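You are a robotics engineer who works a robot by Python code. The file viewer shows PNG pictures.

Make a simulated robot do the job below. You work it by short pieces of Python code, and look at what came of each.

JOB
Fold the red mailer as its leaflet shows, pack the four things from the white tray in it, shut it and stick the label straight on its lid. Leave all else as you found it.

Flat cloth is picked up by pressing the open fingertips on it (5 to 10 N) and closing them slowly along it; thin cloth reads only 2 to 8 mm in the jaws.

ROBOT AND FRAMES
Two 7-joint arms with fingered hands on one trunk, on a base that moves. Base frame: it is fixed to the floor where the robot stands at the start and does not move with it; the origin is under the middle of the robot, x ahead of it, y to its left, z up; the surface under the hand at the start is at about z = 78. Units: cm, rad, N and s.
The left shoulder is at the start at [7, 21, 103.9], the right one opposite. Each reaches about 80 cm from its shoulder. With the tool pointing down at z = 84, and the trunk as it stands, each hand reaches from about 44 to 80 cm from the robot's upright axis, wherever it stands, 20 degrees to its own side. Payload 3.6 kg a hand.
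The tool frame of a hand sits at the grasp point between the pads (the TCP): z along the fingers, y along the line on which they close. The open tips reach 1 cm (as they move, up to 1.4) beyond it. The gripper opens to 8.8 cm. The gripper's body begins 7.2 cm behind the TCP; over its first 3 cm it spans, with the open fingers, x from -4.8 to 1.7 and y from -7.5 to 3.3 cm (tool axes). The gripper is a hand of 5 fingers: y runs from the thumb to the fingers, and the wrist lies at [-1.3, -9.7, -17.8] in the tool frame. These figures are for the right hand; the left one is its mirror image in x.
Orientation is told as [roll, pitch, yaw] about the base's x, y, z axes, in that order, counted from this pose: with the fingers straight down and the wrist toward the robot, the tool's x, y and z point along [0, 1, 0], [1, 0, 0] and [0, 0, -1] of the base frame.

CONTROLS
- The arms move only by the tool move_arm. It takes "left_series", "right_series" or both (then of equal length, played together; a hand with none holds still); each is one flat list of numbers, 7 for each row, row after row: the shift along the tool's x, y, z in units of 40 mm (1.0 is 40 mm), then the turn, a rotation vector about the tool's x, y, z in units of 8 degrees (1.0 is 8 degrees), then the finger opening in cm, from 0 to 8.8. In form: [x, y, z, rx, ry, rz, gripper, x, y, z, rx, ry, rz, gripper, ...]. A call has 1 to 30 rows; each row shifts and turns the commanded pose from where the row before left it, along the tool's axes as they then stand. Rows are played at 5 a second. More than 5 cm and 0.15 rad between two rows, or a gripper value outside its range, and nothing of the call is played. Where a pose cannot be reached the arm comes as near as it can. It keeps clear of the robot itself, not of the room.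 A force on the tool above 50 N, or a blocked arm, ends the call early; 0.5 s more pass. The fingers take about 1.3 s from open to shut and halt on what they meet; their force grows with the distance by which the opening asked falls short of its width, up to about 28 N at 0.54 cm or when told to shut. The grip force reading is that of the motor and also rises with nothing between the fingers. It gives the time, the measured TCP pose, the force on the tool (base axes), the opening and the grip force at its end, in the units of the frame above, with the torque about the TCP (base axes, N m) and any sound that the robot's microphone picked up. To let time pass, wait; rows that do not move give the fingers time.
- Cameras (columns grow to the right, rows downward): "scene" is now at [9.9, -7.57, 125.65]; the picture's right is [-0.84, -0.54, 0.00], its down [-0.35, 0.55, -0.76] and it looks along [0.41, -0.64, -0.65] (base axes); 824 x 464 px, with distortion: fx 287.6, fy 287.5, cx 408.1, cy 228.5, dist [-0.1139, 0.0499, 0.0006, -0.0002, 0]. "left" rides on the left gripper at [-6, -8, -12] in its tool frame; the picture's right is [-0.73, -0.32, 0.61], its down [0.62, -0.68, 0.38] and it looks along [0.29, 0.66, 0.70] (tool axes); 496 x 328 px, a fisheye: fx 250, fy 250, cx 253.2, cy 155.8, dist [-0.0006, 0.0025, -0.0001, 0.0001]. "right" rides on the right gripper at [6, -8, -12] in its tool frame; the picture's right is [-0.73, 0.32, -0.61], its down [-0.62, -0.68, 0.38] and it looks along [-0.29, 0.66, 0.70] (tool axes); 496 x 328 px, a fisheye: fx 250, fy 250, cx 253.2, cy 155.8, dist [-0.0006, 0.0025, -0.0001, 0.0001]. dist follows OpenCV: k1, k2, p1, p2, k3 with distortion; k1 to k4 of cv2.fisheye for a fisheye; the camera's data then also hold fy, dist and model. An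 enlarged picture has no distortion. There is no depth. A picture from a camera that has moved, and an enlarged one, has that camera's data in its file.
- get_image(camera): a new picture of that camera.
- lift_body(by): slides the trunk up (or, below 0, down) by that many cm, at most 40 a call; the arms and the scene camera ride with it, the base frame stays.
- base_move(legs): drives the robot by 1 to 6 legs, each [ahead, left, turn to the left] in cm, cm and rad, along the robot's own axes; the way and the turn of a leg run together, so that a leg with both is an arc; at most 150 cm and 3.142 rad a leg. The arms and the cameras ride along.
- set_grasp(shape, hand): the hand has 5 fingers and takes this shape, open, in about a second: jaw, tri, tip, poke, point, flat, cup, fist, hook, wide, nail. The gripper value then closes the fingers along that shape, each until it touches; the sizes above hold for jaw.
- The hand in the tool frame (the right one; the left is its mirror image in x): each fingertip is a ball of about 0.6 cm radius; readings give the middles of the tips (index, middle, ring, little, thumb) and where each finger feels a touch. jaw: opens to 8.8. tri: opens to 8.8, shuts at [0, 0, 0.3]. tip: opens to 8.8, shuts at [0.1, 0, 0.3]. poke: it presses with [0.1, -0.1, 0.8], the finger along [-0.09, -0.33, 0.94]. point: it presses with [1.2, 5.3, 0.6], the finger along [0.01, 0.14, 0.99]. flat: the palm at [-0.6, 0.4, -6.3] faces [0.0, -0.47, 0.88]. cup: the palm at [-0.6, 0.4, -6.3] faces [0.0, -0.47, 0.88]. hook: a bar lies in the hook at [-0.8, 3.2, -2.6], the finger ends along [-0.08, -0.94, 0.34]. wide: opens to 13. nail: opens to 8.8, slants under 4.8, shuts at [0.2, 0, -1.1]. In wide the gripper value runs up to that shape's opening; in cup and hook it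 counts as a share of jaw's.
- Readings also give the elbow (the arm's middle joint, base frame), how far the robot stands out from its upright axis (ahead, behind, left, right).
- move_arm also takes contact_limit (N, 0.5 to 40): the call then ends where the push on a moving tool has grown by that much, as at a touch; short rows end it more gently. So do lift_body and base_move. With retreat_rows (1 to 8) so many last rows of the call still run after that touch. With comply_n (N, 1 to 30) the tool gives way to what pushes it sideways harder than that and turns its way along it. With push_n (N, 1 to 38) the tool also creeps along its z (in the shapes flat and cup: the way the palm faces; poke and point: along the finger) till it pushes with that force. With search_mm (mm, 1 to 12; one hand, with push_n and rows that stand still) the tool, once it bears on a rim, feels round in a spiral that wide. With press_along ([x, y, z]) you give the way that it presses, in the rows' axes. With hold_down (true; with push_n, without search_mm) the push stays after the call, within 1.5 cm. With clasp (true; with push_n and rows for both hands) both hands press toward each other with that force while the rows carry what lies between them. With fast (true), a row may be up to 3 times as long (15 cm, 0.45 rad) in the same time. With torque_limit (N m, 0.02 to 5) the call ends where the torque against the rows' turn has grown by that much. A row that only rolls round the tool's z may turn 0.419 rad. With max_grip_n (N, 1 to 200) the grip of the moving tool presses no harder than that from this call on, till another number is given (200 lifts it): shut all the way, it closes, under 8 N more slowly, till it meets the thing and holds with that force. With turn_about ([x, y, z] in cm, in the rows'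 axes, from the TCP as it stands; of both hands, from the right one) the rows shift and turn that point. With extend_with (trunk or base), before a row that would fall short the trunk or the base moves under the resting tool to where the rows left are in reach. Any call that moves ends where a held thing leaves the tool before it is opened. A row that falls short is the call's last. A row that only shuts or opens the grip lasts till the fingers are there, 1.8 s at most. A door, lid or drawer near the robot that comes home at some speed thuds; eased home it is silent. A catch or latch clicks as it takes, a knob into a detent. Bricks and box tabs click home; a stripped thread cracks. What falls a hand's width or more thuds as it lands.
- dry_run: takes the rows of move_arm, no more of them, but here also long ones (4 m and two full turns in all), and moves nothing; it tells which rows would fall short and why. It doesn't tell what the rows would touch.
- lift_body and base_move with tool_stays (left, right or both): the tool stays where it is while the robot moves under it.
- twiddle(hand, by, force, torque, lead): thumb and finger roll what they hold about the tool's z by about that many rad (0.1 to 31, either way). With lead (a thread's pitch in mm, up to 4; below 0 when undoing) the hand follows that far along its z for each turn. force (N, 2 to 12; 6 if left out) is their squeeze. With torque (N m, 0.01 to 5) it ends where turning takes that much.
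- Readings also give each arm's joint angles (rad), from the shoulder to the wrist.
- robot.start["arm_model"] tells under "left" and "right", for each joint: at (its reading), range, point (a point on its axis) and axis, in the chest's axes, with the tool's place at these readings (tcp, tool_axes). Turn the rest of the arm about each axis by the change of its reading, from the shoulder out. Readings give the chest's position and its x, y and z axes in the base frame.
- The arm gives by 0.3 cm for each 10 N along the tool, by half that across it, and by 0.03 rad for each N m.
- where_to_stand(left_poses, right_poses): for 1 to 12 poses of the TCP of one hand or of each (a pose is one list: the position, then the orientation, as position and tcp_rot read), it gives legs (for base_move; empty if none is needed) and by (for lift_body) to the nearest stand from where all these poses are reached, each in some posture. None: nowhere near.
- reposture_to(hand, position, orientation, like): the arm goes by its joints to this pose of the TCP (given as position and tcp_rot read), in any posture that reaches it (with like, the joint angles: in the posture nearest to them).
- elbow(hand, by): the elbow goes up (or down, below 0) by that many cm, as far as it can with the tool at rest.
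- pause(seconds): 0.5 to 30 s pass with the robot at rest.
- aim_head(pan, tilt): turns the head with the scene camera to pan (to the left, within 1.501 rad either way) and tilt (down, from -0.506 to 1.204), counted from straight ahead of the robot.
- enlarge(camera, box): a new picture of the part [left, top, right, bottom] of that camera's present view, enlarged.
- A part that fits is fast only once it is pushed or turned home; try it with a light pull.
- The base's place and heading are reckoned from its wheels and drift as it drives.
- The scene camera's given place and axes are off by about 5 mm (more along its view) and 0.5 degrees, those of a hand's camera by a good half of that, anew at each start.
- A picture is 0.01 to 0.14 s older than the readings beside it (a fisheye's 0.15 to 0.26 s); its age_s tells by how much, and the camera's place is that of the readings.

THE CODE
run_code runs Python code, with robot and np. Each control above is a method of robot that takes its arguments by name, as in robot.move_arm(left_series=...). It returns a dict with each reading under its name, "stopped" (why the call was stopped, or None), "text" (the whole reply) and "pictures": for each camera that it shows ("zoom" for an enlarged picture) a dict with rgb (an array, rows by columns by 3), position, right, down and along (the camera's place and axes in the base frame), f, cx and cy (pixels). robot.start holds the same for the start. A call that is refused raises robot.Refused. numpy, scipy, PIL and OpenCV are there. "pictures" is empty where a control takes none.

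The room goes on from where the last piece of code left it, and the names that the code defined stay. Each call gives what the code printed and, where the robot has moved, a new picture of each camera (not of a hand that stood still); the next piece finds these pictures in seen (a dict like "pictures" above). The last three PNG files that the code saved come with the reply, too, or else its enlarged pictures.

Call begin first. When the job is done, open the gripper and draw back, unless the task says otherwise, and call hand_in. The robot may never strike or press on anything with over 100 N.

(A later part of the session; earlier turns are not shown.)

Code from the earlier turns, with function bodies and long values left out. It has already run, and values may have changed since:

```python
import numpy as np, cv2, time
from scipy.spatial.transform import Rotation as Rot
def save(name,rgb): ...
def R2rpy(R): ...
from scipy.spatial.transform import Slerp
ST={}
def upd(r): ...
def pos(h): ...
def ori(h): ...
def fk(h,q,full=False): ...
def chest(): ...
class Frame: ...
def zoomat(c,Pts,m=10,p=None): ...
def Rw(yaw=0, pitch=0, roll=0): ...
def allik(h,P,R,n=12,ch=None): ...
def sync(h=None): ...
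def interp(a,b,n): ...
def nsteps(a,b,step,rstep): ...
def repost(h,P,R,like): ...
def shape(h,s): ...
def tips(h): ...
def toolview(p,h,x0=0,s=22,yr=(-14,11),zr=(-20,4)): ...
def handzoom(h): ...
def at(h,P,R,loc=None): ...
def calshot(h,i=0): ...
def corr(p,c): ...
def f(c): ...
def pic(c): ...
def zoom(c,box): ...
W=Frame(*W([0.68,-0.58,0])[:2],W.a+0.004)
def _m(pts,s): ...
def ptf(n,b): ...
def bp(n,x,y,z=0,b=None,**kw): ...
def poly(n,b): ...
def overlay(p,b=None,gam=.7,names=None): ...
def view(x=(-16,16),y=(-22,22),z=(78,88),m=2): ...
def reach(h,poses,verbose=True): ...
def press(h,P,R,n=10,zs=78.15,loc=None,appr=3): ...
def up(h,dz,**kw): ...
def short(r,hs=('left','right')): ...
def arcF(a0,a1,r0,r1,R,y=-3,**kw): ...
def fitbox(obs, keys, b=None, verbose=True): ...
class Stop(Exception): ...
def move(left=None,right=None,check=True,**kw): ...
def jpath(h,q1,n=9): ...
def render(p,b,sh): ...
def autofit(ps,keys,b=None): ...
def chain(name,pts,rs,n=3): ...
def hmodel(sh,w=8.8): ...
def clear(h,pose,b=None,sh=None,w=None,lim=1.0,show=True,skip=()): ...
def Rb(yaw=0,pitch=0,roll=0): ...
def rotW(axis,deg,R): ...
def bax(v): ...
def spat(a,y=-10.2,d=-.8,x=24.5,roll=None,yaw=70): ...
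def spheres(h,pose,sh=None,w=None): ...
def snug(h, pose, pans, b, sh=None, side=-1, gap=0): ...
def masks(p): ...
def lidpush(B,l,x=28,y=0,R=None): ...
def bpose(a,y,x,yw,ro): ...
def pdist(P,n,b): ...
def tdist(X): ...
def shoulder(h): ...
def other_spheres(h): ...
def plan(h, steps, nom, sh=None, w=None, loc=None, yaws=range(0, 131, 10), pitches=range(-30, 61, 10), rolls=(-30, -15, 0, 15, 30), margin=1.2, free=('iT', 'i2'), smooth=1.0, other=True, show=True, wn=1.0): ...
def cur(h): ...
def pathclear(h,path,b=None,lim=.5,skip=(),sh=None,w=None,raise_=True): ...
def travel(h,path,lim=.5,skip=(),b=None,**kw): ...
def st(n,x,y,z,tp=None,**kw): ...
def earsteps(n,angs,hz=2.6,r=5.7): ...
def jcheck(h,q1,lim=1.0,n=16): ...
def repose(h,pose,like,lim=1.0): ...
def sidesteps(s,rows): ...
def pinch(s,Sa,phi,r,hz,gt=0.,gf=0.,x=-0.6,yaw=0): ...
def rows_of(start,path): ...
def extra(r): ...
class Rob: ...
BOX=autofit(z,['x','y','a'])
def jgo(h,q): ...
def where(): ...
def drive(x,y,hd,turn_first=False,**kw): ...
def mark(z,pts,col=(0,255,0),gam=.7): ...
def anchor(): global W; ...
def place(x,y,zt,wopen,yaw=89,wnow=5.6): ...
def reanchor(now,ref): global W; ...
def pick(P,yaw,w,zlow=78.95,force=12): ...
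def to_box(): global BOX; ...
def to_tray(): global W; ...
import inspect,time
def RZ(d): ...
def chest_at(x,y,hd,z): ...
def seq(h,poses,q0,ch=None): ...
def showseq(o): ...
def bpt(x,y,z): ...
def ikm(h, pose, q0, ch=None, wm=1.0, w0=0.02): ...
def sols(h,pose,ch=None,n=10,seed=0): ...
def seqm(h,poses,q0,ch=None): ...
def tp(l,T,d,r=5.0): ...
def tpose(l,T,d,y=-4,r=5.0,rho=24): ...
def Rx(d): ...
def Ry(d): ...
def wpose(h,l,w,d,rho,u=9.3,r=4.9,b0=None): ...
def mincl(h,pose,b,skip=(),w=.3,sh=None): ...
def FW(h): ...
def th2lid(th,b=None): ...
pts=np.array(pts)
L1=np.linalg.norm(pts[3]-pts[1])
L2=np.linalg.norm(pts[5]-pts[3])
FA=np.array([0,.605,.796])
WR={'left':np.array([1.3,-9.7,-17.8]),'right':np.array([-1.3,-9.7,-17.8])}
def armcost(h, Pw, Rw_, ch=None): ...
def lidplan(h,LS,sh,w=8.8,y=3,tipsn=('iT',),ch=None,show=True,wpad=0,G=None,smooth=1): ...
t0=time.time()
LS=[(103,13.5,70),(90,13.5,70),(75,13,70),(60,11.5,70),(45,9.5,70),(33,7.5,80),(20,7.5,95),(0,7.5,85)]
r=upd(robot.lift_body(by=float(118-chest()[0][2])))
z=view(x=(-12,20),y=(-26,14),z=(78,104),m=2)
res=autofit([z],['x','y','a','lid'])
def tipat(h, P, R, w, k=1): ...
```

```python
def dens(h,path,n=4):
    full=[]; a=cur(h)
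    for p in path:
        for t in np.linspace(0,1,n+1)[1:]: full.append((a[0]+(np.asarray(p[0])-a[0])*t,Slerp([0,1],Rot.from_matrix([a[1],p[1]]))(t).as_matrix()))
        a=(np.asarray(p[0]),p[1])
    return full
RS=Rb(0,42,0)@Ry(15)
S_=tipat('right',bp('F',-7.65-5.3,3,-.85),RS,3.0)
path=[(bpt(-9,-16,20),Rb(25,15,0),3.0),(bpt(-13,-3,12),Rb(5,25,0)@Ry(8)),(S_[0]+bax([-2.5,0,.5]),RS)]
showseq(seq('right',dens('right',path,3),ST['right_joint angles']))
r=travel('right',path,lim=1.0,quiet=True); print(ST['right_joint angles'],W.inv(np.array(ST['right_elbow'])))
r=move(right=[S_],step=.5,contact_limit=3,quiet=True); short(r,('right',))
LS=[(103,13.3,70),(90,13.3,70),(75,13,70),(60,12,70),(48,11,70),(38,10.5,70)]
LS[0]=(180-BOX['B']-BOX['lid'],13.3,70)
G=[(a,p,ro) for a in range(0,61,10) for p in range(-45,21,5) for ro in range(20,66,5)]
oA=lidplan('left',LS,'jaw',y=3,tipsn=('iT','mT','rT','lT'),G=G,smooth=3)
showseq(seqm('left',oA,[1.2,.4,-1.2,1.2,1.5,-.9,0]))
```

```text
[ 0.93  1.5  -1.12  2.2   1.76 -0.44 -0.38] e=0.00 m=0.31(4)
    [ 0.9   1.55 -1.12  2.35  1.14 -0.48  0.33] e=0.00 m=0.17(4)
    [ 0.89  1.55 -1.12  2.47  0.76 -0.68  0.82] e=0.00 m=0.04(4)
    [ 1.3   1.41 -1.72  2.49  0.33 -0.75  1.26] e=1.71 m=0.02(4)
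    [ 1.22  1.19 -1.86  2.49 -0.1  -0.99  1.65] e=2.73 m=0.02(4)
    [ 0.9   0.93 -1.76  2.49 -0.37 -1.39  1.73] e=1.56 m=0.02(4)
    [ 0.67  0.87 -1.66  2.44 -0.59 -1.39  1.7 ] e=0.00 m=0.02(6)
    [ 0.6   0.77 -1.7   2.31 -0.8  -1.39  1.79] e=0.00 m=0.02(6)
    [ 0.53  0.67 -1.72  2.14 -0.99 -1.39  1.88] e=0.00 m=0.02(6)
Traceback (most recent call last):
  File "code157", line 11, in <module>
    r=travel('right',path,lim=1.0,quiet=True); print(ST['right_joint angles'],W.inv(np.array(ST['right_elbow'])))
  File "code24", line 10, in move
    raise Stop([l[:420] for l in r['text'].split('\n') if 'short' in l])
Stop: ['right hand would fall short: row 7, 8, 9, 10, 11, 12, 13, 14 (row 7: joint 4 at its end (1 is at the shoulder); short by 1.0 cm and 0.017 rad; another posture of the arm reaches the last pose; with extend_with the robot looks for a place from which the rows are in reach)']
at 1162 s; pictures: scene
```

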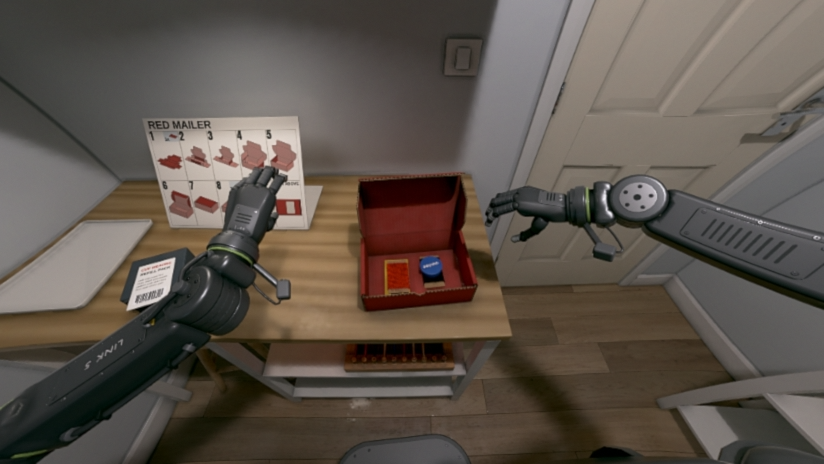

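```python
path=[(bpt(-4,-21,14),Rb(35,15,0),3.0),(bpt(-7,-19,6.5),Rb(15,25,0)),(bpt(-12.5,-14,5),Rb(10,42,0)@Ry(10)),(S_[0]+bax([-2.5,0,.5]),RS)]
showseq(seq('right',dens('right',path,3),ST['right_joint angles']))
print(pathclear('right',path,lim=1.5,raise_=False))
r=move(right=path,dry=True)
```

```text
[ 0.91  1.45 -1.14  2.06  2.01 -0.48 -0.71] e=0.00 m=0.45(4)
    [ 0.89  1.47 -1.19  2.07  1.71 -0.41 -0.39] e=0.00 m=0.44(4)
    [ 0.85  1.47 -1.2   2.08  1.32 -0.39  0.01] e=0.00 m=0.44(4)
    [ 0.59  1.47 -1.08  2.14  0.62 -0.32  0.69] e=0.00 m=0.37(4)
    [ 0.28  1.42 -0.89  2.19  0.   -0.41  1.25] e=0.00 m=0.33(4)
    [ 0.08  1.33 -0.8   2.2  -0.34 -0.55  1.52] e=0.00 m=0.31(4)
    [-0.1   1.29 -0.72  2.21 -0.69 -0.56  1.78] e=0.00 m=0.30(4)
    [-0.22  1.23 -0.69  2.21 -1.02 -0.6   2.01] e=0.00 m=0.31(4)
    [-0.29  1.17 -0.72  2.18 -1.32 -0.66  2.22] e=0.00 m=0.33(4)
    [-0.22  0.97 -0.82  2.22 -1.18 -0.72  1.92] e=0.00 m=0.29(4)
    [-0.16  0.76 -0.91  2.21 -1.12 -0.8   1.71] e=0.00 m=0.31(4)
    [-0.13  0.55 -0.99  2.14 -1.15 -0.88  1.58] e=0.00 m=0.37(4)
{'F': (1.2, 'rT'), 'eFR': (1.2, 'rT'), 'SR': (1.4, 'rT')}
every row is in reach
right fingertips at the last pose, as now bent (base frame): [[31.0, -63.2, 84.4], [31.1, -64.6, 84.1], [31.1, -66.0, 84.1], [30.7, -67.5, 84.6], [26.7, -63.4, 80.5]]
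at 1162 s; pictures: scene
```

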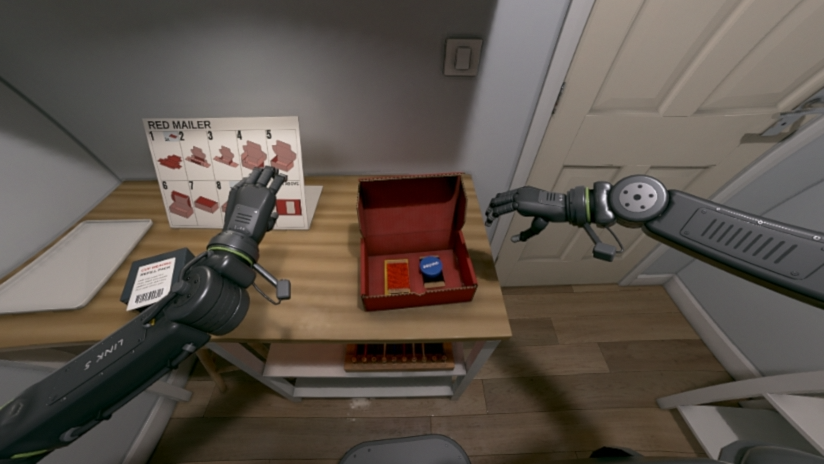

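```python
path[2]=(bpt(-13,-14.5,5),path[2][1])
r=travel('right',path,lim=1.0,quiet=True); print(ST['right_joint angles'],W.inv(np.array(ST['right_elbow'])))
r=move(right=[S_],step=.5,contact_limit=3,quiet=True); short(r,('right',))
LS=[(103,13.3,70),(90,13.3,70),(75,13,70),(60,12,70),(48,11,70),(38,10.5,70)]
LS[0]=(180-BOX['B']-BOX['lid'],13.3,70)
G=[(a,p,ro) for a in range(0,61,10) for p in range(-45,21,5) for ro in range(20,66,5)]
oA=lidplan('left',LS,'jaw',y=3,tipsn=('iT','mT','rT','lT'),G=G,smooth=3)
showseq(seqm('left',oA,[1.2,.4,-1.2,1.2,1.5,-.9,0]))
for p,(th,u,T_) in zip(oA,LS):
    b=dict(BOX,lid=th2lid(th)); X,r_,nm=spheres('left',p,'jaw',8.8); Rl,tl=ptf('lid',b); Lc=(X-tl)@Rl-[15.15,0,0]
    print(th,{n:Lc[nm.index(n)].round(1).tolist() for n in('iT','mT','rT','lT','tT')},mincl('left',p,b,skip=('lid',),w=8.8))
```

```text
[0.049, 0.62, -1.206, 2.149, -1.119, -1.058, 1.662] [-40.85328689 -37.71732335  91.26      ]
R tip=[-8.43 -3.5  83.52] F=[-0.4 -1.1  0.2] w=3.05 g=0.0 T=[None, [-1.08, 3.73, -0.23], None, None, None] |   
jaw cost 1.7
   (102.07000000000001, 13.3, 70) (0, -40, 45) 0.8 l1 q6 50 D 54 rT
   (90, 13.3, 70) (0, -40, 45) 1.0 mT q6 44 D 51 rT
   (75, 13, 70) (0, -40, 45) 1.0 rT q6 37 D 48 rT
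   (60, 12, 70) (0, -40, 45) 1.0 rT q6 31 D 45 rT
   (48, 11, 70) (0, -40, 45) 1.0 rT q6 26 D 44 rT
   (38, 10.5, 70) (0, -40, 45) 1.0 rT q6 23 D 43 rT
    [ 1.63  0.28 -1.69  1.08  2.06 -1.02  1.19] e=0.00 m=0.40(6)
    [ 1.67  0.35 -1.72  1.27  2.02 -0.96  1.3 ] e=0.00 m=0.45(6)
    [ 1.69  0.42 -1.76  1.46  1.96 -0.89  1.43] e=0.00 m=0.53(6)
    [ 1.69  0.47 -1.81  1.6   1.89 -0.81  1.52] e=0.00 m=0.60(6)
    [ 1.67  0.48 -1.84  1.66  1.83 -0.75  1.58] e=0.00 m=0.66(6)
    [ 1.66  0.49 -1.87  1.7   1.78 -0.71  1.62] e=0.00 m=0.69(3)
102.07000000000001 {'iT': [14.9, 0.9, -1.6], 'mT': [14.0, 1.8, -1.1], 'rT': [13.3, 3.0, -0.7], 'lT': [13.3, 4.8, -0.7], 'tT': [19.3, 1.3, 7.4]} (0.8, 'T', 'l1')
90 {'iT': [14.7, 0.9, -1.9], 'mT': [13.9, 1.8, -1.2], 'rT': [13.3, 3.0, -0.7], 'lT': [13.3, 4.8, -0.7], 'tT': [20.9, 1.3, 6.0]} (1.0, 'T', 'mT')
75 {'iT': [14.0, 0.9, -2.2], 'mT': [13.4, 1.8, -1.4], 'rT': [13.0, 3.0, -0.7], 'lT': [13.0, 4.8, -0.7], 'tT': [22.1, 1.3, 3.8]} (1.4, 'T', 'mT')
60 {'iT': [12.6, 0.9, -2.4], 'mT': [12.3, 1.8, -1.5], 'rT': [12.0, 3.0, -0.7], 'lT': [12.0, 4.8, -0.7], 'tT': [21.9, 1.3, 1.3]} (2.4, 'T', 'l0')
48 {'iT': [11.3, 0.9, -2.5], 'mT': [11.1, 1.8, -1.5], 'rT': [11.0, 3.0, -0.7], 'lT': [11.0, 4.8, -0.7], 'tT': [21.1, 1.3, -0.8]} (2.8, 'T', 'palm')
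38 {'iT': [10.4, 0.9, -2.5], 'mT': [10.5, 1.8, -1.5], 'rT': [10.5, 3.0, -0.7], 'lT': [10.5, 4.8, -0.7], 'tT': [20.4, 1.3, -2.6]} (3.6, 'T', 'palm')
at 1168 s; pictures: scene, right
```

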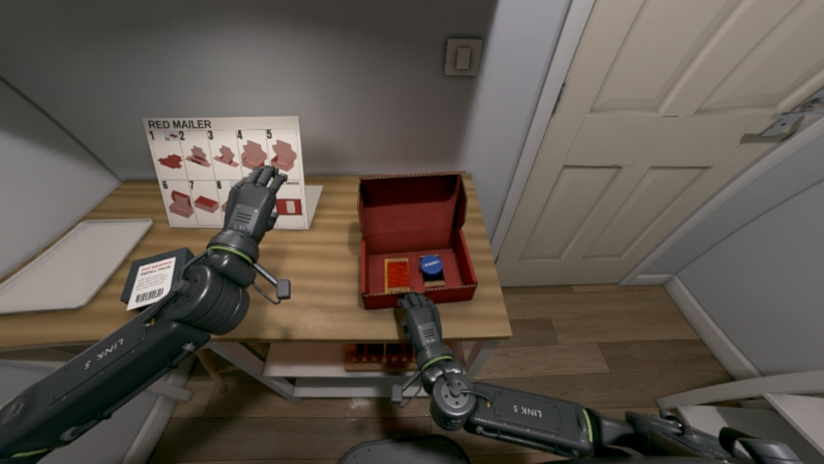

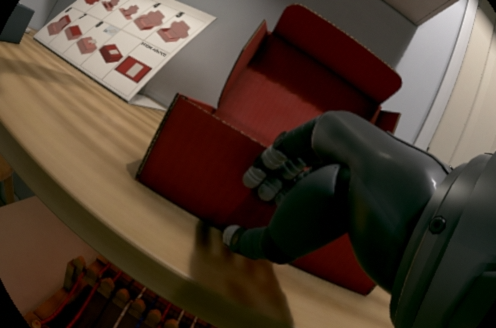

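```python
A0=oA[0]; RA=A0[1]
path=[(bpt(2,16,30),Rb(-10,10,-10),8.8),(A0[0]+bax([-1,3,7]),RA),(A0[0]+bax([1,0,4]),RA),(A0[0]+bax([.8,0,0.3]),RA)]
showseq(seq('left',dens('left',path,3),ST['left_joint angles']))
print(pathclear('left',path,lim=1.5,raise_=False,w=8.8))
r=move(left=path,dry=True)
```

```text
[ 0.59  0.83 -0.68  2.42  0.06 -1.19  0.81] e=0.00 m=0.09(4)
    [ 0.95  0.8  -0.84  2.31  0.48 -1.39  0.95] e=0.00 m=0.02(6)
    [ 1.29  0.77 -1.07  2.11  0.9  -1.39  1.09] e=0.00 m=0.02(6)
    [ 1.4   0.63 -1.12  1.82  1.18 -1.39  1.21] e=0.00 m=0.02(6)
    [ 1.44  0.48 -1.12  1.51  1.42 -1.39  1.28] e=0.00 m=0.02(6)
    [ 1.47  0.33 -1.13  1.17  1.65 -1.39  1.32] e=0.00 m=0.02(6)
    [ 1.46  0.29 -1.14  1.11  1.64 -1.38  1.29] e=0.00 m=0.04(6)
    [ 1.45  0.25 -1.15  1.05  1.63 -1.36  1.27] e=0.00 m=0.06(6)
    [ 1.45  0.2  -1.16  0.99  1.62 -1.34  1.24] e=0.00 m=0.07(6)
    [ 1.43  0.21 -1.16  1.    1.61 -1.32  1.24] e=0.00 m=0.09(6)
    [ 1.41  0.21 -1.17  1.01  1.61 -1.3   1.23] e=0.00 m=0.11(6)
    [ 1.38  0.22 -1.18  1.02  1.6  -1.28  1.22] e=0.00 m=0.13(6)
{'lid': (0.6, 'rT'), 'T': (0.6, 'rT')}
every row is in reach
left fingertips at the last pose, as now bent (base frame): [[54.2, -68.2, 101.1], [53.6, -67.1, 100.3], [53.3, -66.0, 99.7], [53.3, -64.4, 99.6], [49.0, -67.5, 105.2]]
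at 1168 s; pictures: scene
```

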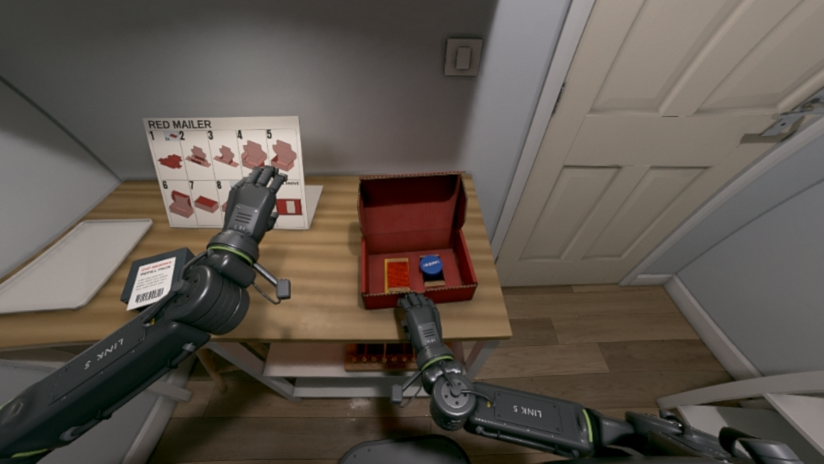

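```python
r=travel('left',path[:3],lim=1.0,quiet=True)
r=move(left=[path[3]],step=1,contact_limit=4,quiet=True); short(r,('left',)); print(ST['left_joint angles'])
assert not r['stopped']
for p,(th,u,T_) in list(zip(oA,LS))[1:4]:
    r=move(left=[p],step=1.0,contact_limit=8,quiet=True); print(th,FW('left'),'R',FW('right'),r.get('left_touch'),r['stopped'])
    b=dict(BOX,lid=th2lid(th))
    if r['stopped']: break
z=view(x=(-12,16),y=(-24,10),z=(78,102),m=2); save('o.png',overlay(z,b)); save('z.png',z['rgb'])
pr=pic('right'); save('r.png',overlay(pr,b))
```

```text
L tip=[ 14.29  -6.58 100.11] F=[ 0.7 -0.6  0.5] w=8.23 g=0.2 |   
[1.503, 0.265, -1.417, 1.042, 1.813, -1.164, 1.222]
90 [ 1.  -0.8 -0.2] R [-0.4 -0.4  0.6] [None, None, None, [3.91, 3.42, -3.05], None] None
75 [0.7 0.4 0.5] R [ 0.3 -0.4 -0.4] [None, None, [2.62, 4.85, 0.35], None, None] None
60 [ 1.  -0.5  2. ] R [-0.5  1.3  0.3] [None, None, [2.58, 4.83, 0.35], None, None] None
at 1181 s; pictures: scene, left, o.png, z.png, r.png
```

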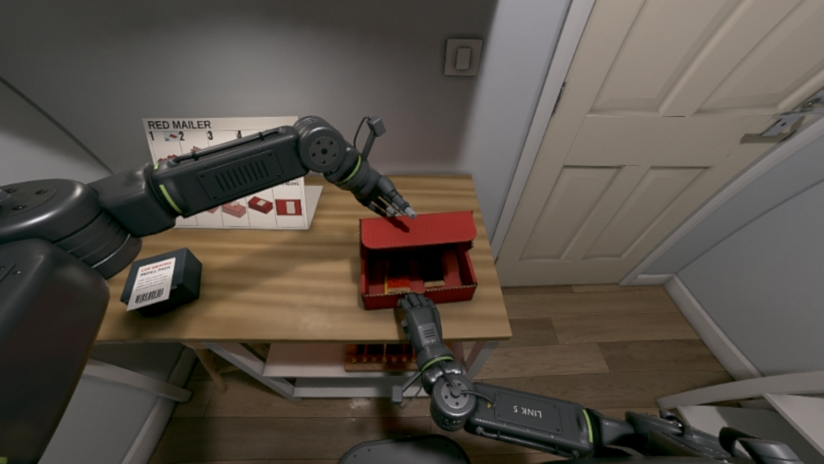

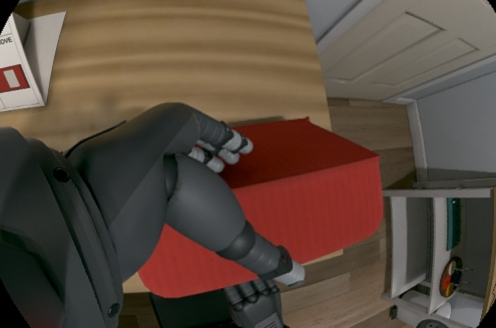

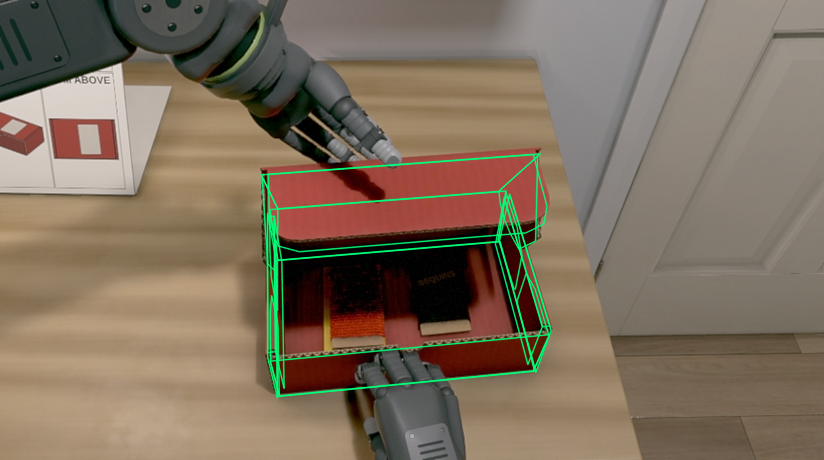

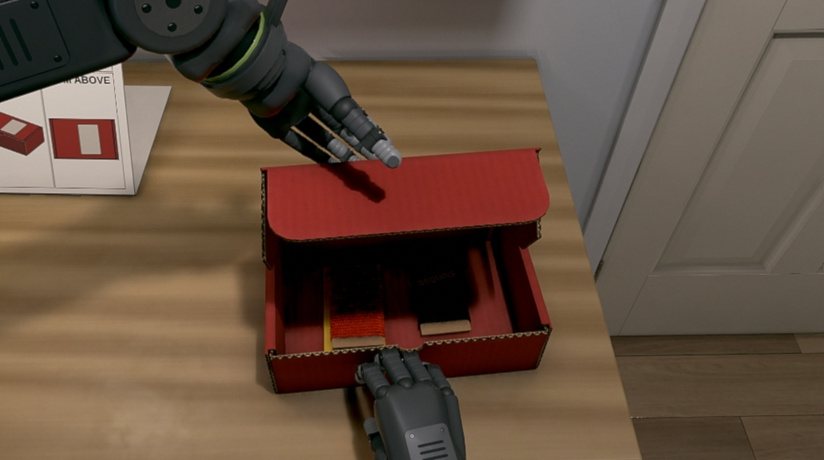

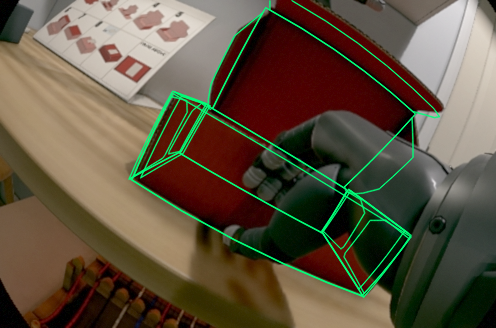

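```python
for p,(th,u,T_) in list(zip(oA,LS))[4:]:
    r=move(left=[p],step=.7,contact_limit=5,quiet=True); print(th,FW('left'),'R',FW('right'),r.get('left_touch'),r['stopped'])
    b=dict(BOX,lid=th2lid(th))
    if r['stopped']: break
z=view(x=(-12,16),y=(-24,10),z=(78,98),m=2); save('o.png',overlay(z,b)); save('z.png',z['rgb'])
pr=pic('right'); save('r.png',overlay(pr,b))
```

```text
48 [1.1 1.2 3. ] R [-1.4  0.1 -0.5] [None, None, [2.69, 5.3, 0.57], None, None] None
38 [ 0.9 -0.2  3.3] R [-0.8 -0.6 -0.3] [None, None, [2.56, 5.31, 0.5], None, None] None
at 1184 s; pictures: scene, left, o.png, z.png, r.png
```

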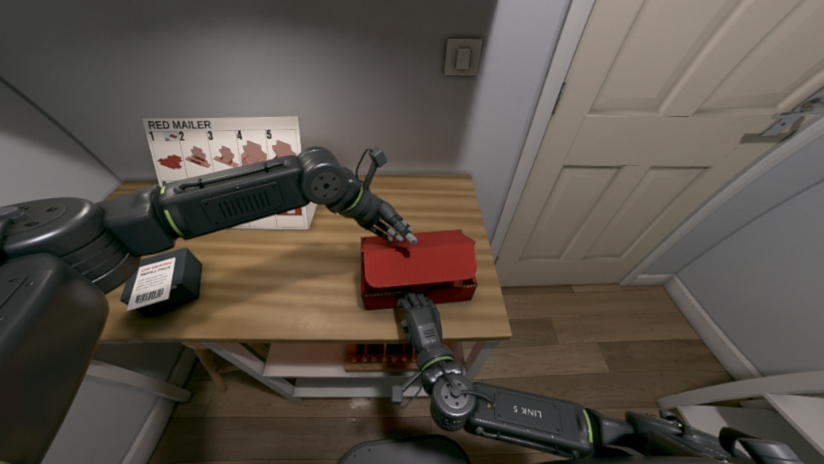

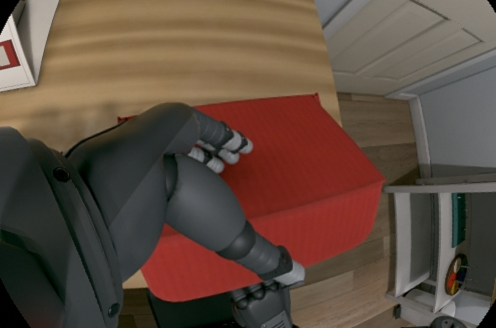

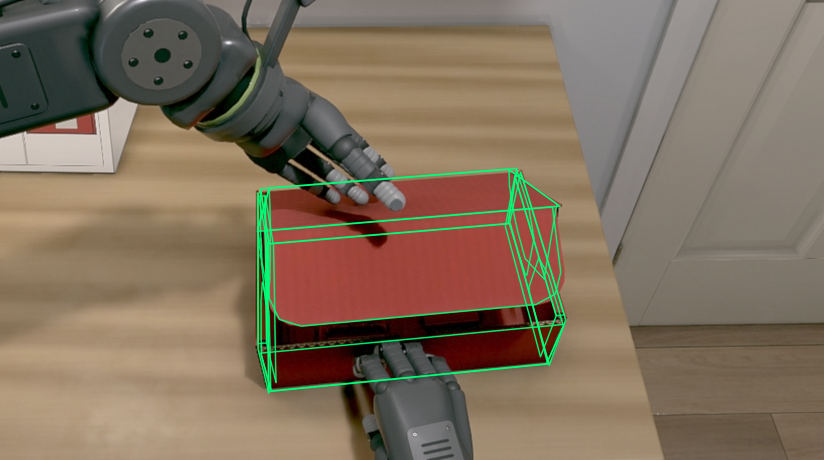

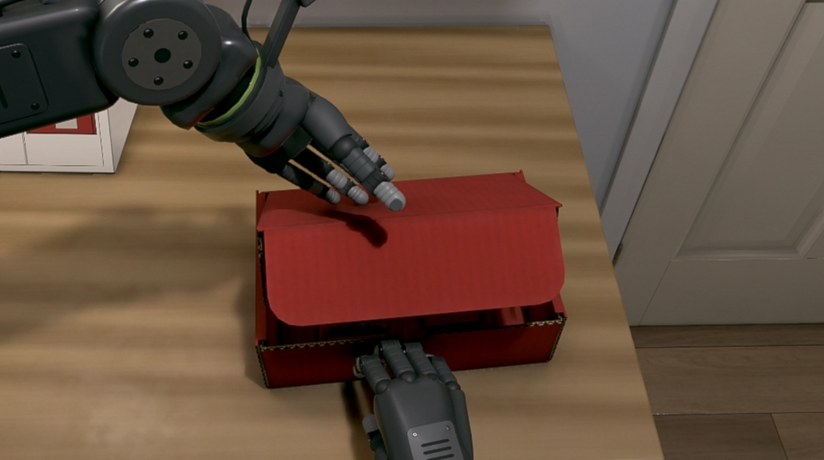

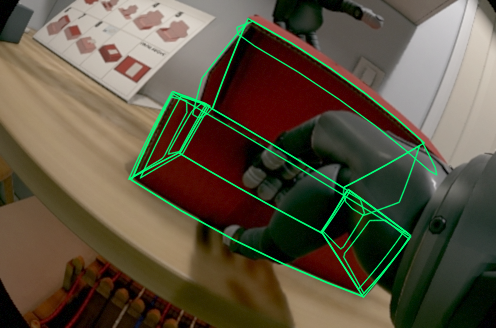

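```python
def Cposes(h,th,u,y,G,w=8.8,ch=None,sh='jaw',T_=70):
    sg=-1 if h=='left' else 1; M=hmodel(sh,w); L=np.array([m[1] for m in M],float)*[sg,1,1]; r_=np.array([m[2] for m in M]); nm=np.array([m[0] for m in M])
    Rs=np.array([W.R.T@Rb(sg*a,p,sg*ro) for a,p,ro in G]); rel=np.einsum('gij,sj->gsi',Rs,L)
    b=dict(BOX,lid=th2lid(th),T=T_); k=list(nm).index('tT'); P=bp('lid',15.15+u,y,-.85,b)-rel[:,k]; X=P[:,None]+rel
    RB,tB=ptf('B',b); LB=(X-tB)@RB; fi=np.array([n[0] in 'imrl' and n[1] in '2T' for n in nm])
    onw=fi&(LB[...,0]<14.3)&(np.abs(LB[...,1])<11.5); gap=np.where(onw,-LB[...,2]-.15-r_,9); g=gap.min(1); kk=gap.argmin(1); hz=LB[np.arange(len(G)),kk,0]-7.65; yy=LB[np.arange(len(G)),kk,1]
    d=np.minimum.reduce([pdist(X,n,b) for n in('T','wL','wR','B','SL','SR','F','lid')]+[tdist(X)])-r_
    d=d+fi*1.0+np.isin(nm,['tT','t2'])*1.0; q6,D=armcost(h,P,Rs,ch)
    return P,Rs,g,hz,yy,d.min(1),nm[d.argmin(1)],q6,D,nm[kk]
G=[(a,p,ro) for a in range(-20,71,10) for p in range(-70,-9,3) for ro in range(0,81,5)]
for stand in [(-50,-1,0,118),(-46,-1,0,116)]:
    ch=chest_at(*stand); print(stand)
    for u in (6,7.5):
        P_,Rs,g,hz,yy,dm,dn,q6,D,kn=Cposes('left',34,u,3,G,ch=ch)
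        ok=np.where((np.abs(g)<.35)&(dm>.6)&(hz>2)&(hz<6.4))[0]; c=D[ok]+np.maximum(0,q6[ok]-55)*.3
        for i in ok[np.argsort(c)[:5]]: print('  u',u,G[i],'gap %.1f hz %.1f y %.1f cl %.1f %s q6 %d D %.1f'%(g[i],hz[i],yy[i],dm[i],dn[i],q6[i],D[i]),kn[i])
```

```text
(-50, -1, 0, 118)
  u 6 (-20, -43, 30) gap 0.3 hz 4.4 y 9.0 cl 0.7 l0 q6 37 D 53.7 lT
  u 6 (-20, -46, 25) gap 0.2 hz 4.3 y 9.0 cl 0.9 l0 q6 47 D 55.5 lT
  u 6 (-20, -49, 25) gap -0.2 hz 3.9 y 8.8 cl 0.6 l1 q6 51 D 56.2 lT
  u 6 (-10, -49, 35) gap 0.3 hz 3.5 y 7.7 cl 0.9 l0 q6 49 D 56.3 lT
  u 6 (-10, -52, 35) gap -0.1 hz 3.2 y 7.7 cl 0.6 palm q6 53 D 57.0 lT
  u 7.5 (-10, -37, 40) gap 0.2 hz 5.5 y 7.9 cl 0.8 l0 q6 25 D 51.3 lT
  u 7.5 (-20, -34, 20) gap 0.3 hz 6.4 y 7.8 cl 0.9 r1 q6 39 D 52.4 rT
  u 7.5 (-10, -40, 35) gap 0.1 hz 5.4 y 8.0 cl 0.8 l1 q6 34 D 52.8 lT
  u 7.5 (-10, -40, 30) gap 0.2 hz 5.6 y 8.1 cl 1.0 tT q6 39 D 53.7 lT
  u 7.5 (-20, -37, 15) gap 0.1 hz 6.1 y 7.8 cl 0.9 r1 q6 47 D 54.1 rT
(-46, -1, 0, 116)
  u 6 (-20, -43, 30) gap 0.3 hz 4.4 y 9.0 cl 0.7 l0 q6 31 D 49.5 lT
  u 6 (-20, -46, 25) gap 0.2 hz 4.3 y 9.0 cl 0.9 l0 q6 40 D 51.2 lT
  u 6 (-20, -49, 25) gap -0.2 hz 3.9 y 8.8 cl 0.6 l1 q6 43 D 51.9 lT
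  u 6 (-10, -49, 35) gap 0.3 hz 3.5 y 7.7 cl 0.9 l0 q6 39 D 52.0 lT
  u 6 (-10, -52, 35) gap -0.1 hz 3.2 y 7.7 cl 0.6 palm q6 43 D 52.7 lT
  u 7.5 (-10, -37, 40) gap 0.2 hz 5.5 y 7.9 cl 0.8 l0 q6 19 D 47.0 lT
  u 7.5 (-20, -34, 20) gap 0.3 hz 6.4 y 7.8 cl 0.9 r1 q6 35 D 48.3 rT
  u 7.5 (-10, -40, 35) gap 0.1 hz 5.4 y 8.0 cl 0.8 l1 q6 27 D 48.5 lT
  u 7.5 (-10, -40, 30) gap 0.2 hz 5.6 y 8.1 cl 1.0 tT q6 33 D 49.5 lT
  u 7.5 (0, -43, 45) gap 0.1 hz 4.5 y 4.7 cl 0.7 l0 q6 30 D 49.8 rT
at 1184 s; pictures: none, as the robot has not moved
```

```python
G=[(a,p,ro) for a in range(-20,41,5) for p in range(-58,-24,2) for ro in range(10,66,5)]
for u in (7.5,8.2):
    P_,Rs,g,hz,yy,dm,dn,q6,D,kn=Cposes('left',34,u,1.5,G,w=8.3)
    ok=np.where((np.abs(g)<.25)&(dm>.5)&(hz>2)&(hz<6.4)&np.isin(kn,['rT','mT']))[0]; c=D[ok]+np.maximum(0,q6[ok]-55)*.3
    for i in ok[np.argsort(c)[:8]]: print('  u',u,G[i],'gap %.1f hz %.1f y %.1f cl %.1f %s q6 %d D %.1f'%(g[i],hz[i],yy[i],dm[i],dn[i],q6[i],D[i]),kn[i])
print((tips('left')-W.inv(pos('left')))@(W.R.T@ori('left')),ST['left_width'])
print([ (m[0],np.round(m[1],2)) for m in hmodel('jaw',8.3) if m[0][1:]=='T'])
print('right touch',(W.inv(pos('right')+ori('right')@np.array([-1.08,3.73,-.23]))-bpt(0,0,0))@RZ(BOX['a']), (tips('right')-bpt(0,0,0))@RZ(BOX['a']))
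```

```text
u 7.5 (-15, -34, 30) gap 0.2 hz 6.3 y 5.4 cl 0.6 l1 q6 30 D 51.7 rT
  u 7.5 (-15, -36, 25) gap 0.1 hz 6.2 y 5.4 cl 0.7 l1 q6 38 D 53.1 rT
  u 7.5 (-15, -36, 20) gap 0.1 hz 6.4 y 5.5 cl 0.9 r1 q6 44 D 54.1 rT
  u 7.5 (-5, -40, 35) gap 0.0 hz 5.4 y 4.0 cl 0.9 r1 q6 39 D 54.2 rT
  u 7.5 (5, -40, 50) gap 0.1 hz 5.1 y 2.5 cl 0.9 l0 q6 37 D 54.3 rT
  u 7.5 (-10, -38, 25) gap 0.2 hz 6.0 y 4.8 cl 1.0 r1 q6 43 D 54.4 rT
  u 7.5 (0, -40, 40) gap 0.1 hz 5.3 y 3.4 cl 1.0 tT q6 39 D 54.5 rT
  u 7.5 (-15, -38, 20) gap -0.1 hz 6.1 y 5.5 cl 0.7 r1 q6 46 D 54.6 rT
  u 8.2 (0, -34, 45) gap 0.1 hz 6.3 y 3.2 cl 0.8 r1 q6 25 D 51.8 rT
  u 8.2 (5, -34, 55) gap 0.1 hz 6.1 y 2.3 cl 0.7 l0 q6 25 D 52.0 rT
  u 8.2 (5, -34, 50) gap 0.1 hz 6.2 y 2.5 cl 0.9 r1 q6 28 D 52.5 rT
  u 8.2 (-5, -36, 35) gap -0.1 hz 6.3 y 4.1 cl 0.6 r1 q6 32 D 52.6 rT
  u 8.2 (10, -32, 60) gap 0.2 hz 6.2 y 1.5 cl 0.9 palm q6 28 D 52.6 rT
  u 8.2 (5, -36, 50) gap -0.1 hz 5.9 y 2.5 cl 0.7 r1 q6 30 D 52.9 rT
  u 8.2 (10, -34, 60) gap 0.0 hz 6.0 y 1.6 cl 0.7 l0 q6 30 D 52.9 rT
  u 8.2 (0, -36, 40) gap -0.0 hz 6.2 y 3.4 cl 0.8 r1 q6 32 D 52.9 rT
[[-4.90000000e-01  4.75000000e+00  3.10000000e-01]
 [ 8.40000000e-01  4.91000000e+00  3.10000000e-01]
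 [ 2.23000000e+00  4.99000000e+00  1.44366296e-15]
 [ 3.59000000e+00  4.93000000e+00 -1.66000000e+00]
 [ 3.00000000e-02 -4.99000000e+00  1.30000000e-01]] 8.21
[('iT', array([0.5 , 4.75, 0.24])), ('mT', array([-0.9 ,  4.75,  0.3 ])), ('rT', array([-2.3 ,  4.75,  0.  ])), ('lT', array([-3.6 ,  4.75, -1.3 ])), ('tT', array([ 0.  , -4.75,  0.15]))]
right touch [-7.98099447  2.53482008  6.90942683] [[ -9.03849934   4.13151412   5.83107086]
 [ -8.9462518    2.80960223   5.4297738 ]
 [ -8.7241229    1.4473064    5.50982898]
 [ -9.07911332  -0.11967486   5.9565409 ]
 [-12.21762375   3.78012269   2.75664537]]
at 1184 s; pictures: none, as the robot has not moved
```

```python
upd(robot.pause(seconds=3))
def ringpose(th,u,off=0):
    b=dict(BOX,lid=th2lid(th)); return at('left',bp('lid',15.15+u,3,-.73-off,b),RA,[2.23,4.99,0])
for th in (50,58,66,72):
    r=move(left=[ringpose(th,10.5)],step=1.0,quiet=True); print(th,FW('left'),r.get('left_touch'))
    if not r.get('left_touch'): break
z=view(x=(-12,16),y=(-24,10),z=(78,102),m=2)
res=autofit([z],['x','y','a','lid','T','F'],dict(BOX,lid=th2lid(th-4))); save('o.png',overlay(z,res)); print(180-res['B']-res['lid'])
pl=pic('left'); save('l.png',overlay(pl,res))
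```

```text
50 [-0.3  0.8 -0.2] None
fit {'x': 0.99, 'y': -7.65, 'a': 0.68, 'lid': 46.54, 'T': 62.9, 'F': 88.56} 4133
49.160000000000004
at 1188 s; pictures: scene, left, o.png, l.png
```

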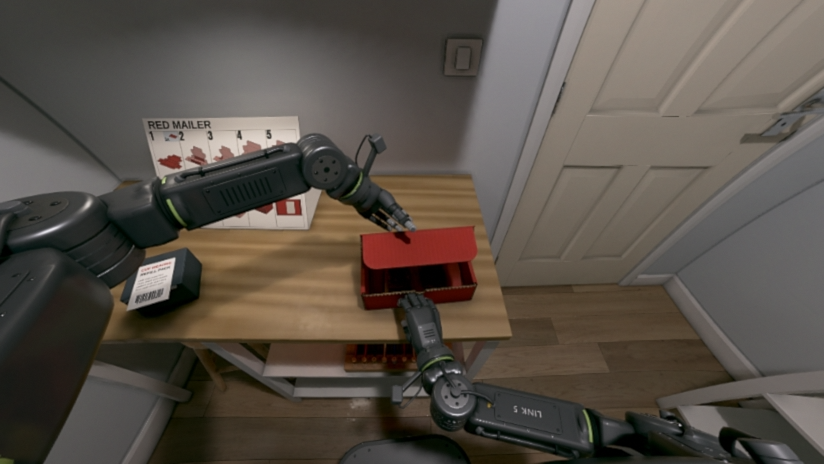

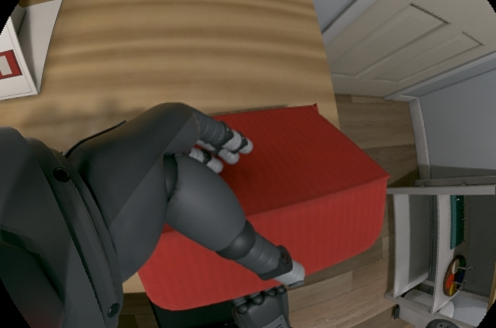

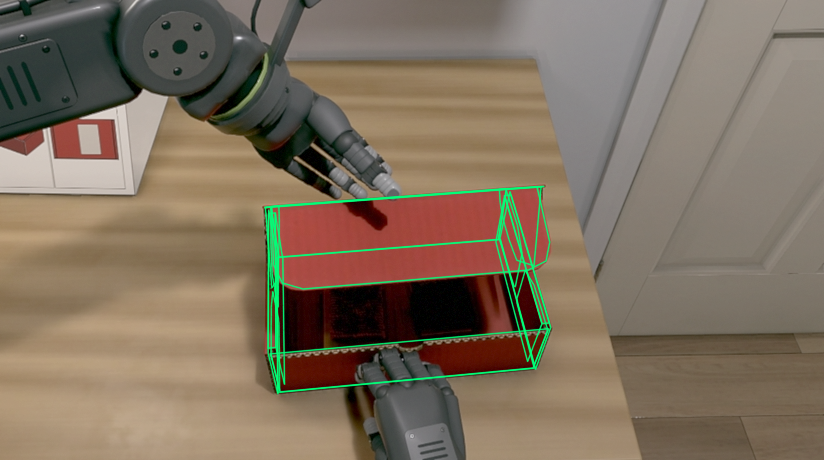

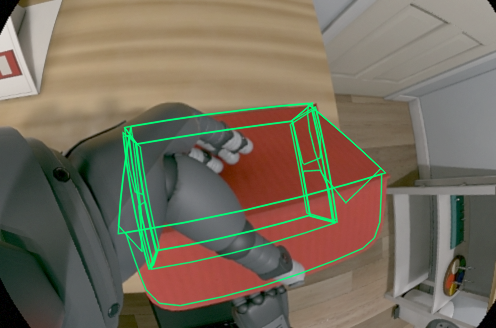

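```python
BOX.update(x=res['x'],y=res['y'],a=res['a'],F=85.5,T=65,lid=res['lid'])
RC=Rb(0,-43,-42)
def thumbpose(th,u=7.5,off=0,y=1.5,R=None):
    b=dict(BOX,lid=th2lid(th)); return at('left',bp('lid',15.15+u,y,-.85-off,b),RC if R is None else R,[0.03,-4.99,.13])
for th in (49,42,34,24,12,0):
    p=thumbpose(th); X,r_,nm=spheres('left',p,'jaw',8.8); Lb=(X-bpt(0,0,0))@RZ(BOX['a']); print(th,{n:Lb[nm.index(n)].round(1).tolist() for n in('iT','mT','rT','lT','tT')}); clear('left',p,b=dict(BOX,lid=th2lid(th)),w=8.8,lim=.9)
print('back wall outer x at z=5.5:',((bp('B',7.65+5.4,0,-.15)-bpt(0,0,0))@RZ(BOX['a'])).round(2))
p1=ringpose(49,10.5,2.0); p2=thumbpose(49,off=1.5)
r=travel('left',[p1,p2],lim=-.3,quiet=True); print(ST['left_joint angles'])
z=view(x=(-12,16),y=(-24,10),z=(78,102),m=2)
res=autofit([z],['x','y','a','lid','T']); save('o.png',overlay(z,res)); print(180-res['B']-res['lid'])
```

```text
49 {'iT': [11.6, 1.0, 7.2], 'mT': [10.9, 2.0, 6.5], 'rT': [10.5, 3.3, 6.0], 'lT': [10.5, 5.1, 6.0], 'tT': [4.1, 1.5, 13.8]}
   [('lid', {'tT': 0.0, 't2': 0.4})]
42 {'iT': [10.9, 1.0, 6.6], 'mT': [10.2, 2.0, 5.9], 'rT': [9.7, 3.3, 5.4], 'lT': [9.8, 5.1, 5.5], 'tT': [3.4, 1.5, 13.3]}
   [('B', {'rT': 0.8, 'lT': 0.9}), ('lid', {'tT': 0.0, 't2': 0.4})]
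34 {'iT': [10.1, 1.0, 5.9], 'mT': [9.5, 2.0, 5.2], 'rT': [9.0, 3.3, 4.7], 'lT': [9.1, 5.1, 4.7], 'tT': [2.6, 1.5, 12.5]}
   [('B', {'rT': 0.2, 'lT': 0.2, 'r2': 0.4}), ('lid', {'tT': 0.0, 't2': 0.3})]
24 {'iT': [9.4, 1.0, 4.8], 'mT': [8.7, 2.0, 4.1], 'rT': [8.2, 3.3, 3.6], 'lT': [8.3, 5.1, 3.7], 'tT': [1.9, 1.5, 11.5]}
   [('B', {'rT': -0.5, 'lT': -0.4, 'r2': -0.3}), ('lid', {'l0': 0.0, 'tT': 0.0, 'palm': 0.2})]
12 {'iT': [8.7, 1.0, 3.4], 'mT': [8.1, 2.0, 2.7], 'rT': [7.6, 3.3, 2.2], 'lT': [7.6, 5.1, 2.2], 'tT': [1.2, 1.5, 10.0]}
   [('B', {'palm': -1.2, 'l0': -0.8, 'l2': -0.7}), ('lid', {'palm': -1.2, 'l0': -0.5, 'tT': 0.0}), ('wL', {'palm': 0.7})]
0 {'iT': [8.4, 1.0, 1.8], 'mT': [7.7, 2.0, 1.1], 'rT': [7.2, 3.3, 0.6], 'lT': [7.3, 5.1, 0.7], 'tT': [0.9, 1.5, 8.5]}
   [('base', {'rT': -0.3, 'lT': -0.2, 'r2': -0.1}), ('B', {'palm': -1.4, 'r2': -0.8, 'mT': -0.7}), ('lid', {'palm': -1.3, 'tT': 0.0, 't2': 0.2}), ('eBL', {'palm': 0.7}), ('SL', {'palm': 0.8}), ('ML', {'palm': 0.2}), ('IL', {'palm': 0.2}), ('wL', {'palm': -0.1}), ('table', {'rT': 0.0, 'lT': 0.1, 'r2': 0.2})]
back wall outer x at z=5.5: [ 8.34 -0.    5.51]
[1.292, 0.173, -1.464, 0.841, 1.794, -1.07, 1.004]
fit {'x': 0.99, 'y': -7.62, 'a': 1.16, 'lid': 41.73, 'T': 68.39} 3119
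53.970000000000006
at 1190 s; pictures: scene, left, o.png
```

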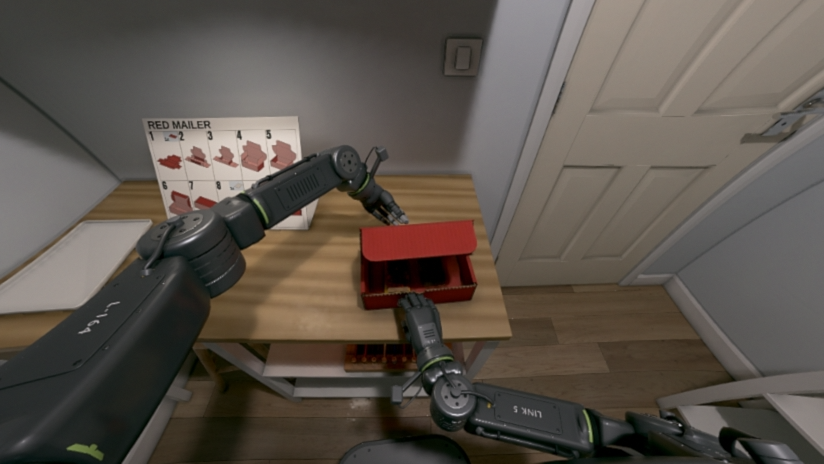

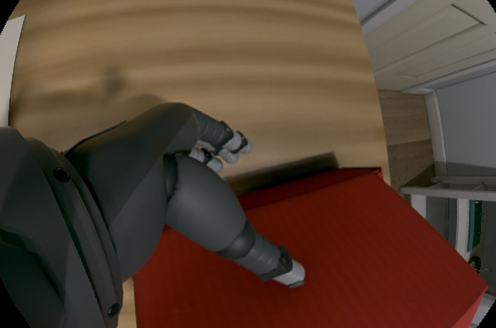

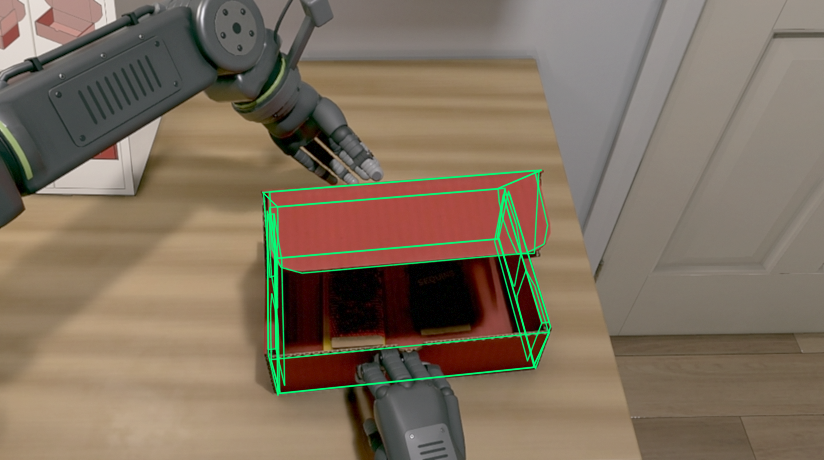

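```python
BOX.update(x=res['x'],y=res['y'],a=0.95,lid=res['lid'],T=68)
from scipy.optimize import brentq
RING=np.array([2.23,4.99,0]); THB=np.array([0.03,-4.99,.13])
def Cp(th,zr=4.9,xo=0.0):
    b=dict(BOX,lid=th2lid(th)); Rl,tl=ptf('lid',b); Pr=bpt(7.8+.099*(zr-.15)+.58+xo,3.3,zr)
    def f(p):
        P,R=at('left',Pr,Rb(0,p,-42),RING); return ((P+W.R.T@R@THB-tl)@Rl)[2]+.85
    p=brentq(f,-70,15); return at('left',Pr,Rb(0,p,-42),RING),p,b
for th in (36,30,24,18,10,0):
    p,pi_,b=Cp(th); Rl,tl=ptf('lid',b); print(th,round(pi_,1),((p[0]+W.R.T@p[1]@THB-tl)@Rl-[15.15,0,0]).round(1)); clear('left',p,b=b,w=8.8,lim=.6)
r=move(left=[thumbpose(50),thumbpose(43)],step=.7,contact_limit=8,quiet=True); print(FW('left'),FW('right'),r.get('left_touch'),r['stopped'])
p,pi_,b=Cp(35,xo=.1)
r=move(left=[p],step=.5,contact_limit=8,quiet=True); print(FW('left'),FW('right'),r.get('left_touch'),r['stopped'])
z=view(x=(-12,16),y=(-24,10),z=(78,98),m=2); save('o.png',overlay(z,b))
res=autofit([z],['x','y','a','lid','T'],b); print(180-res['B']-res['lid'])
```

```text
36 -44.2 [ 7.7  1.6 -0.8]
   [('B', {'rT': -0.0, 'lT': 0.0, 'r2': 0.2}), ('lid', {'tT': 0.0, 't2': 0.3})]
30 -39.3 [ 7.9  1.6 -0.8]
   [('B', {'rT': -0.0, 'lT': 0.0, 'r2': 0.2}), ('lid', {'tT': 0.0, 't2': 0.3})]
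24 -34.3 [ 8.1  1.6 -0.8]
   [('B', {'rT': -0.0, 'lT': 0.0, 'r2': 0.2}), ('lid', {'tT': 0.0, 't2': 0.3, 'l0': 0.5})]
18 -29.2 [ 8.3  1.6 -0.8]
   [('B', {'rT': -0.0, 'lT': 0.0, 'r2': 0.1}), ('lid', {'tT': 0.0, 'l0': 0.2, 't2': 0.3})]
10 -22.1 [ 8.5  1.6 -0.8]
   [('B', {'l0': -0.1, 'rT': -0.0, 'lT': 0.0}), ('lid', {'l0': -0.1, 'tT': 0.0, 'r0': 0.2})]
0 -12.9 [ 9.   1.6 -0.9]
   [('B', {'l0': -0.4, 'r0': -0.2, 'rT': -0.0}), ('lid', {'l0': -0.4, 'r0': -0.2, 'tT': 0.0})]
[0.5 0.1 1.6] [-0.4 -0.4 -0.6] [None, None, None, None, [0.31, -5.62, 0.49]] None
[2.  0.1 0.9] [-0.6  0.1 -0.2] [None, None, None, None, [0.42, -5.61, 0.55]] None
fit {'x': 0.6, 'y': -7.56, 'a': 1.92, 'lid': 56.44, 'T': 68.46} 2655
39.260000000000005
at 1192 s; pictures: scene, left, o.png
```

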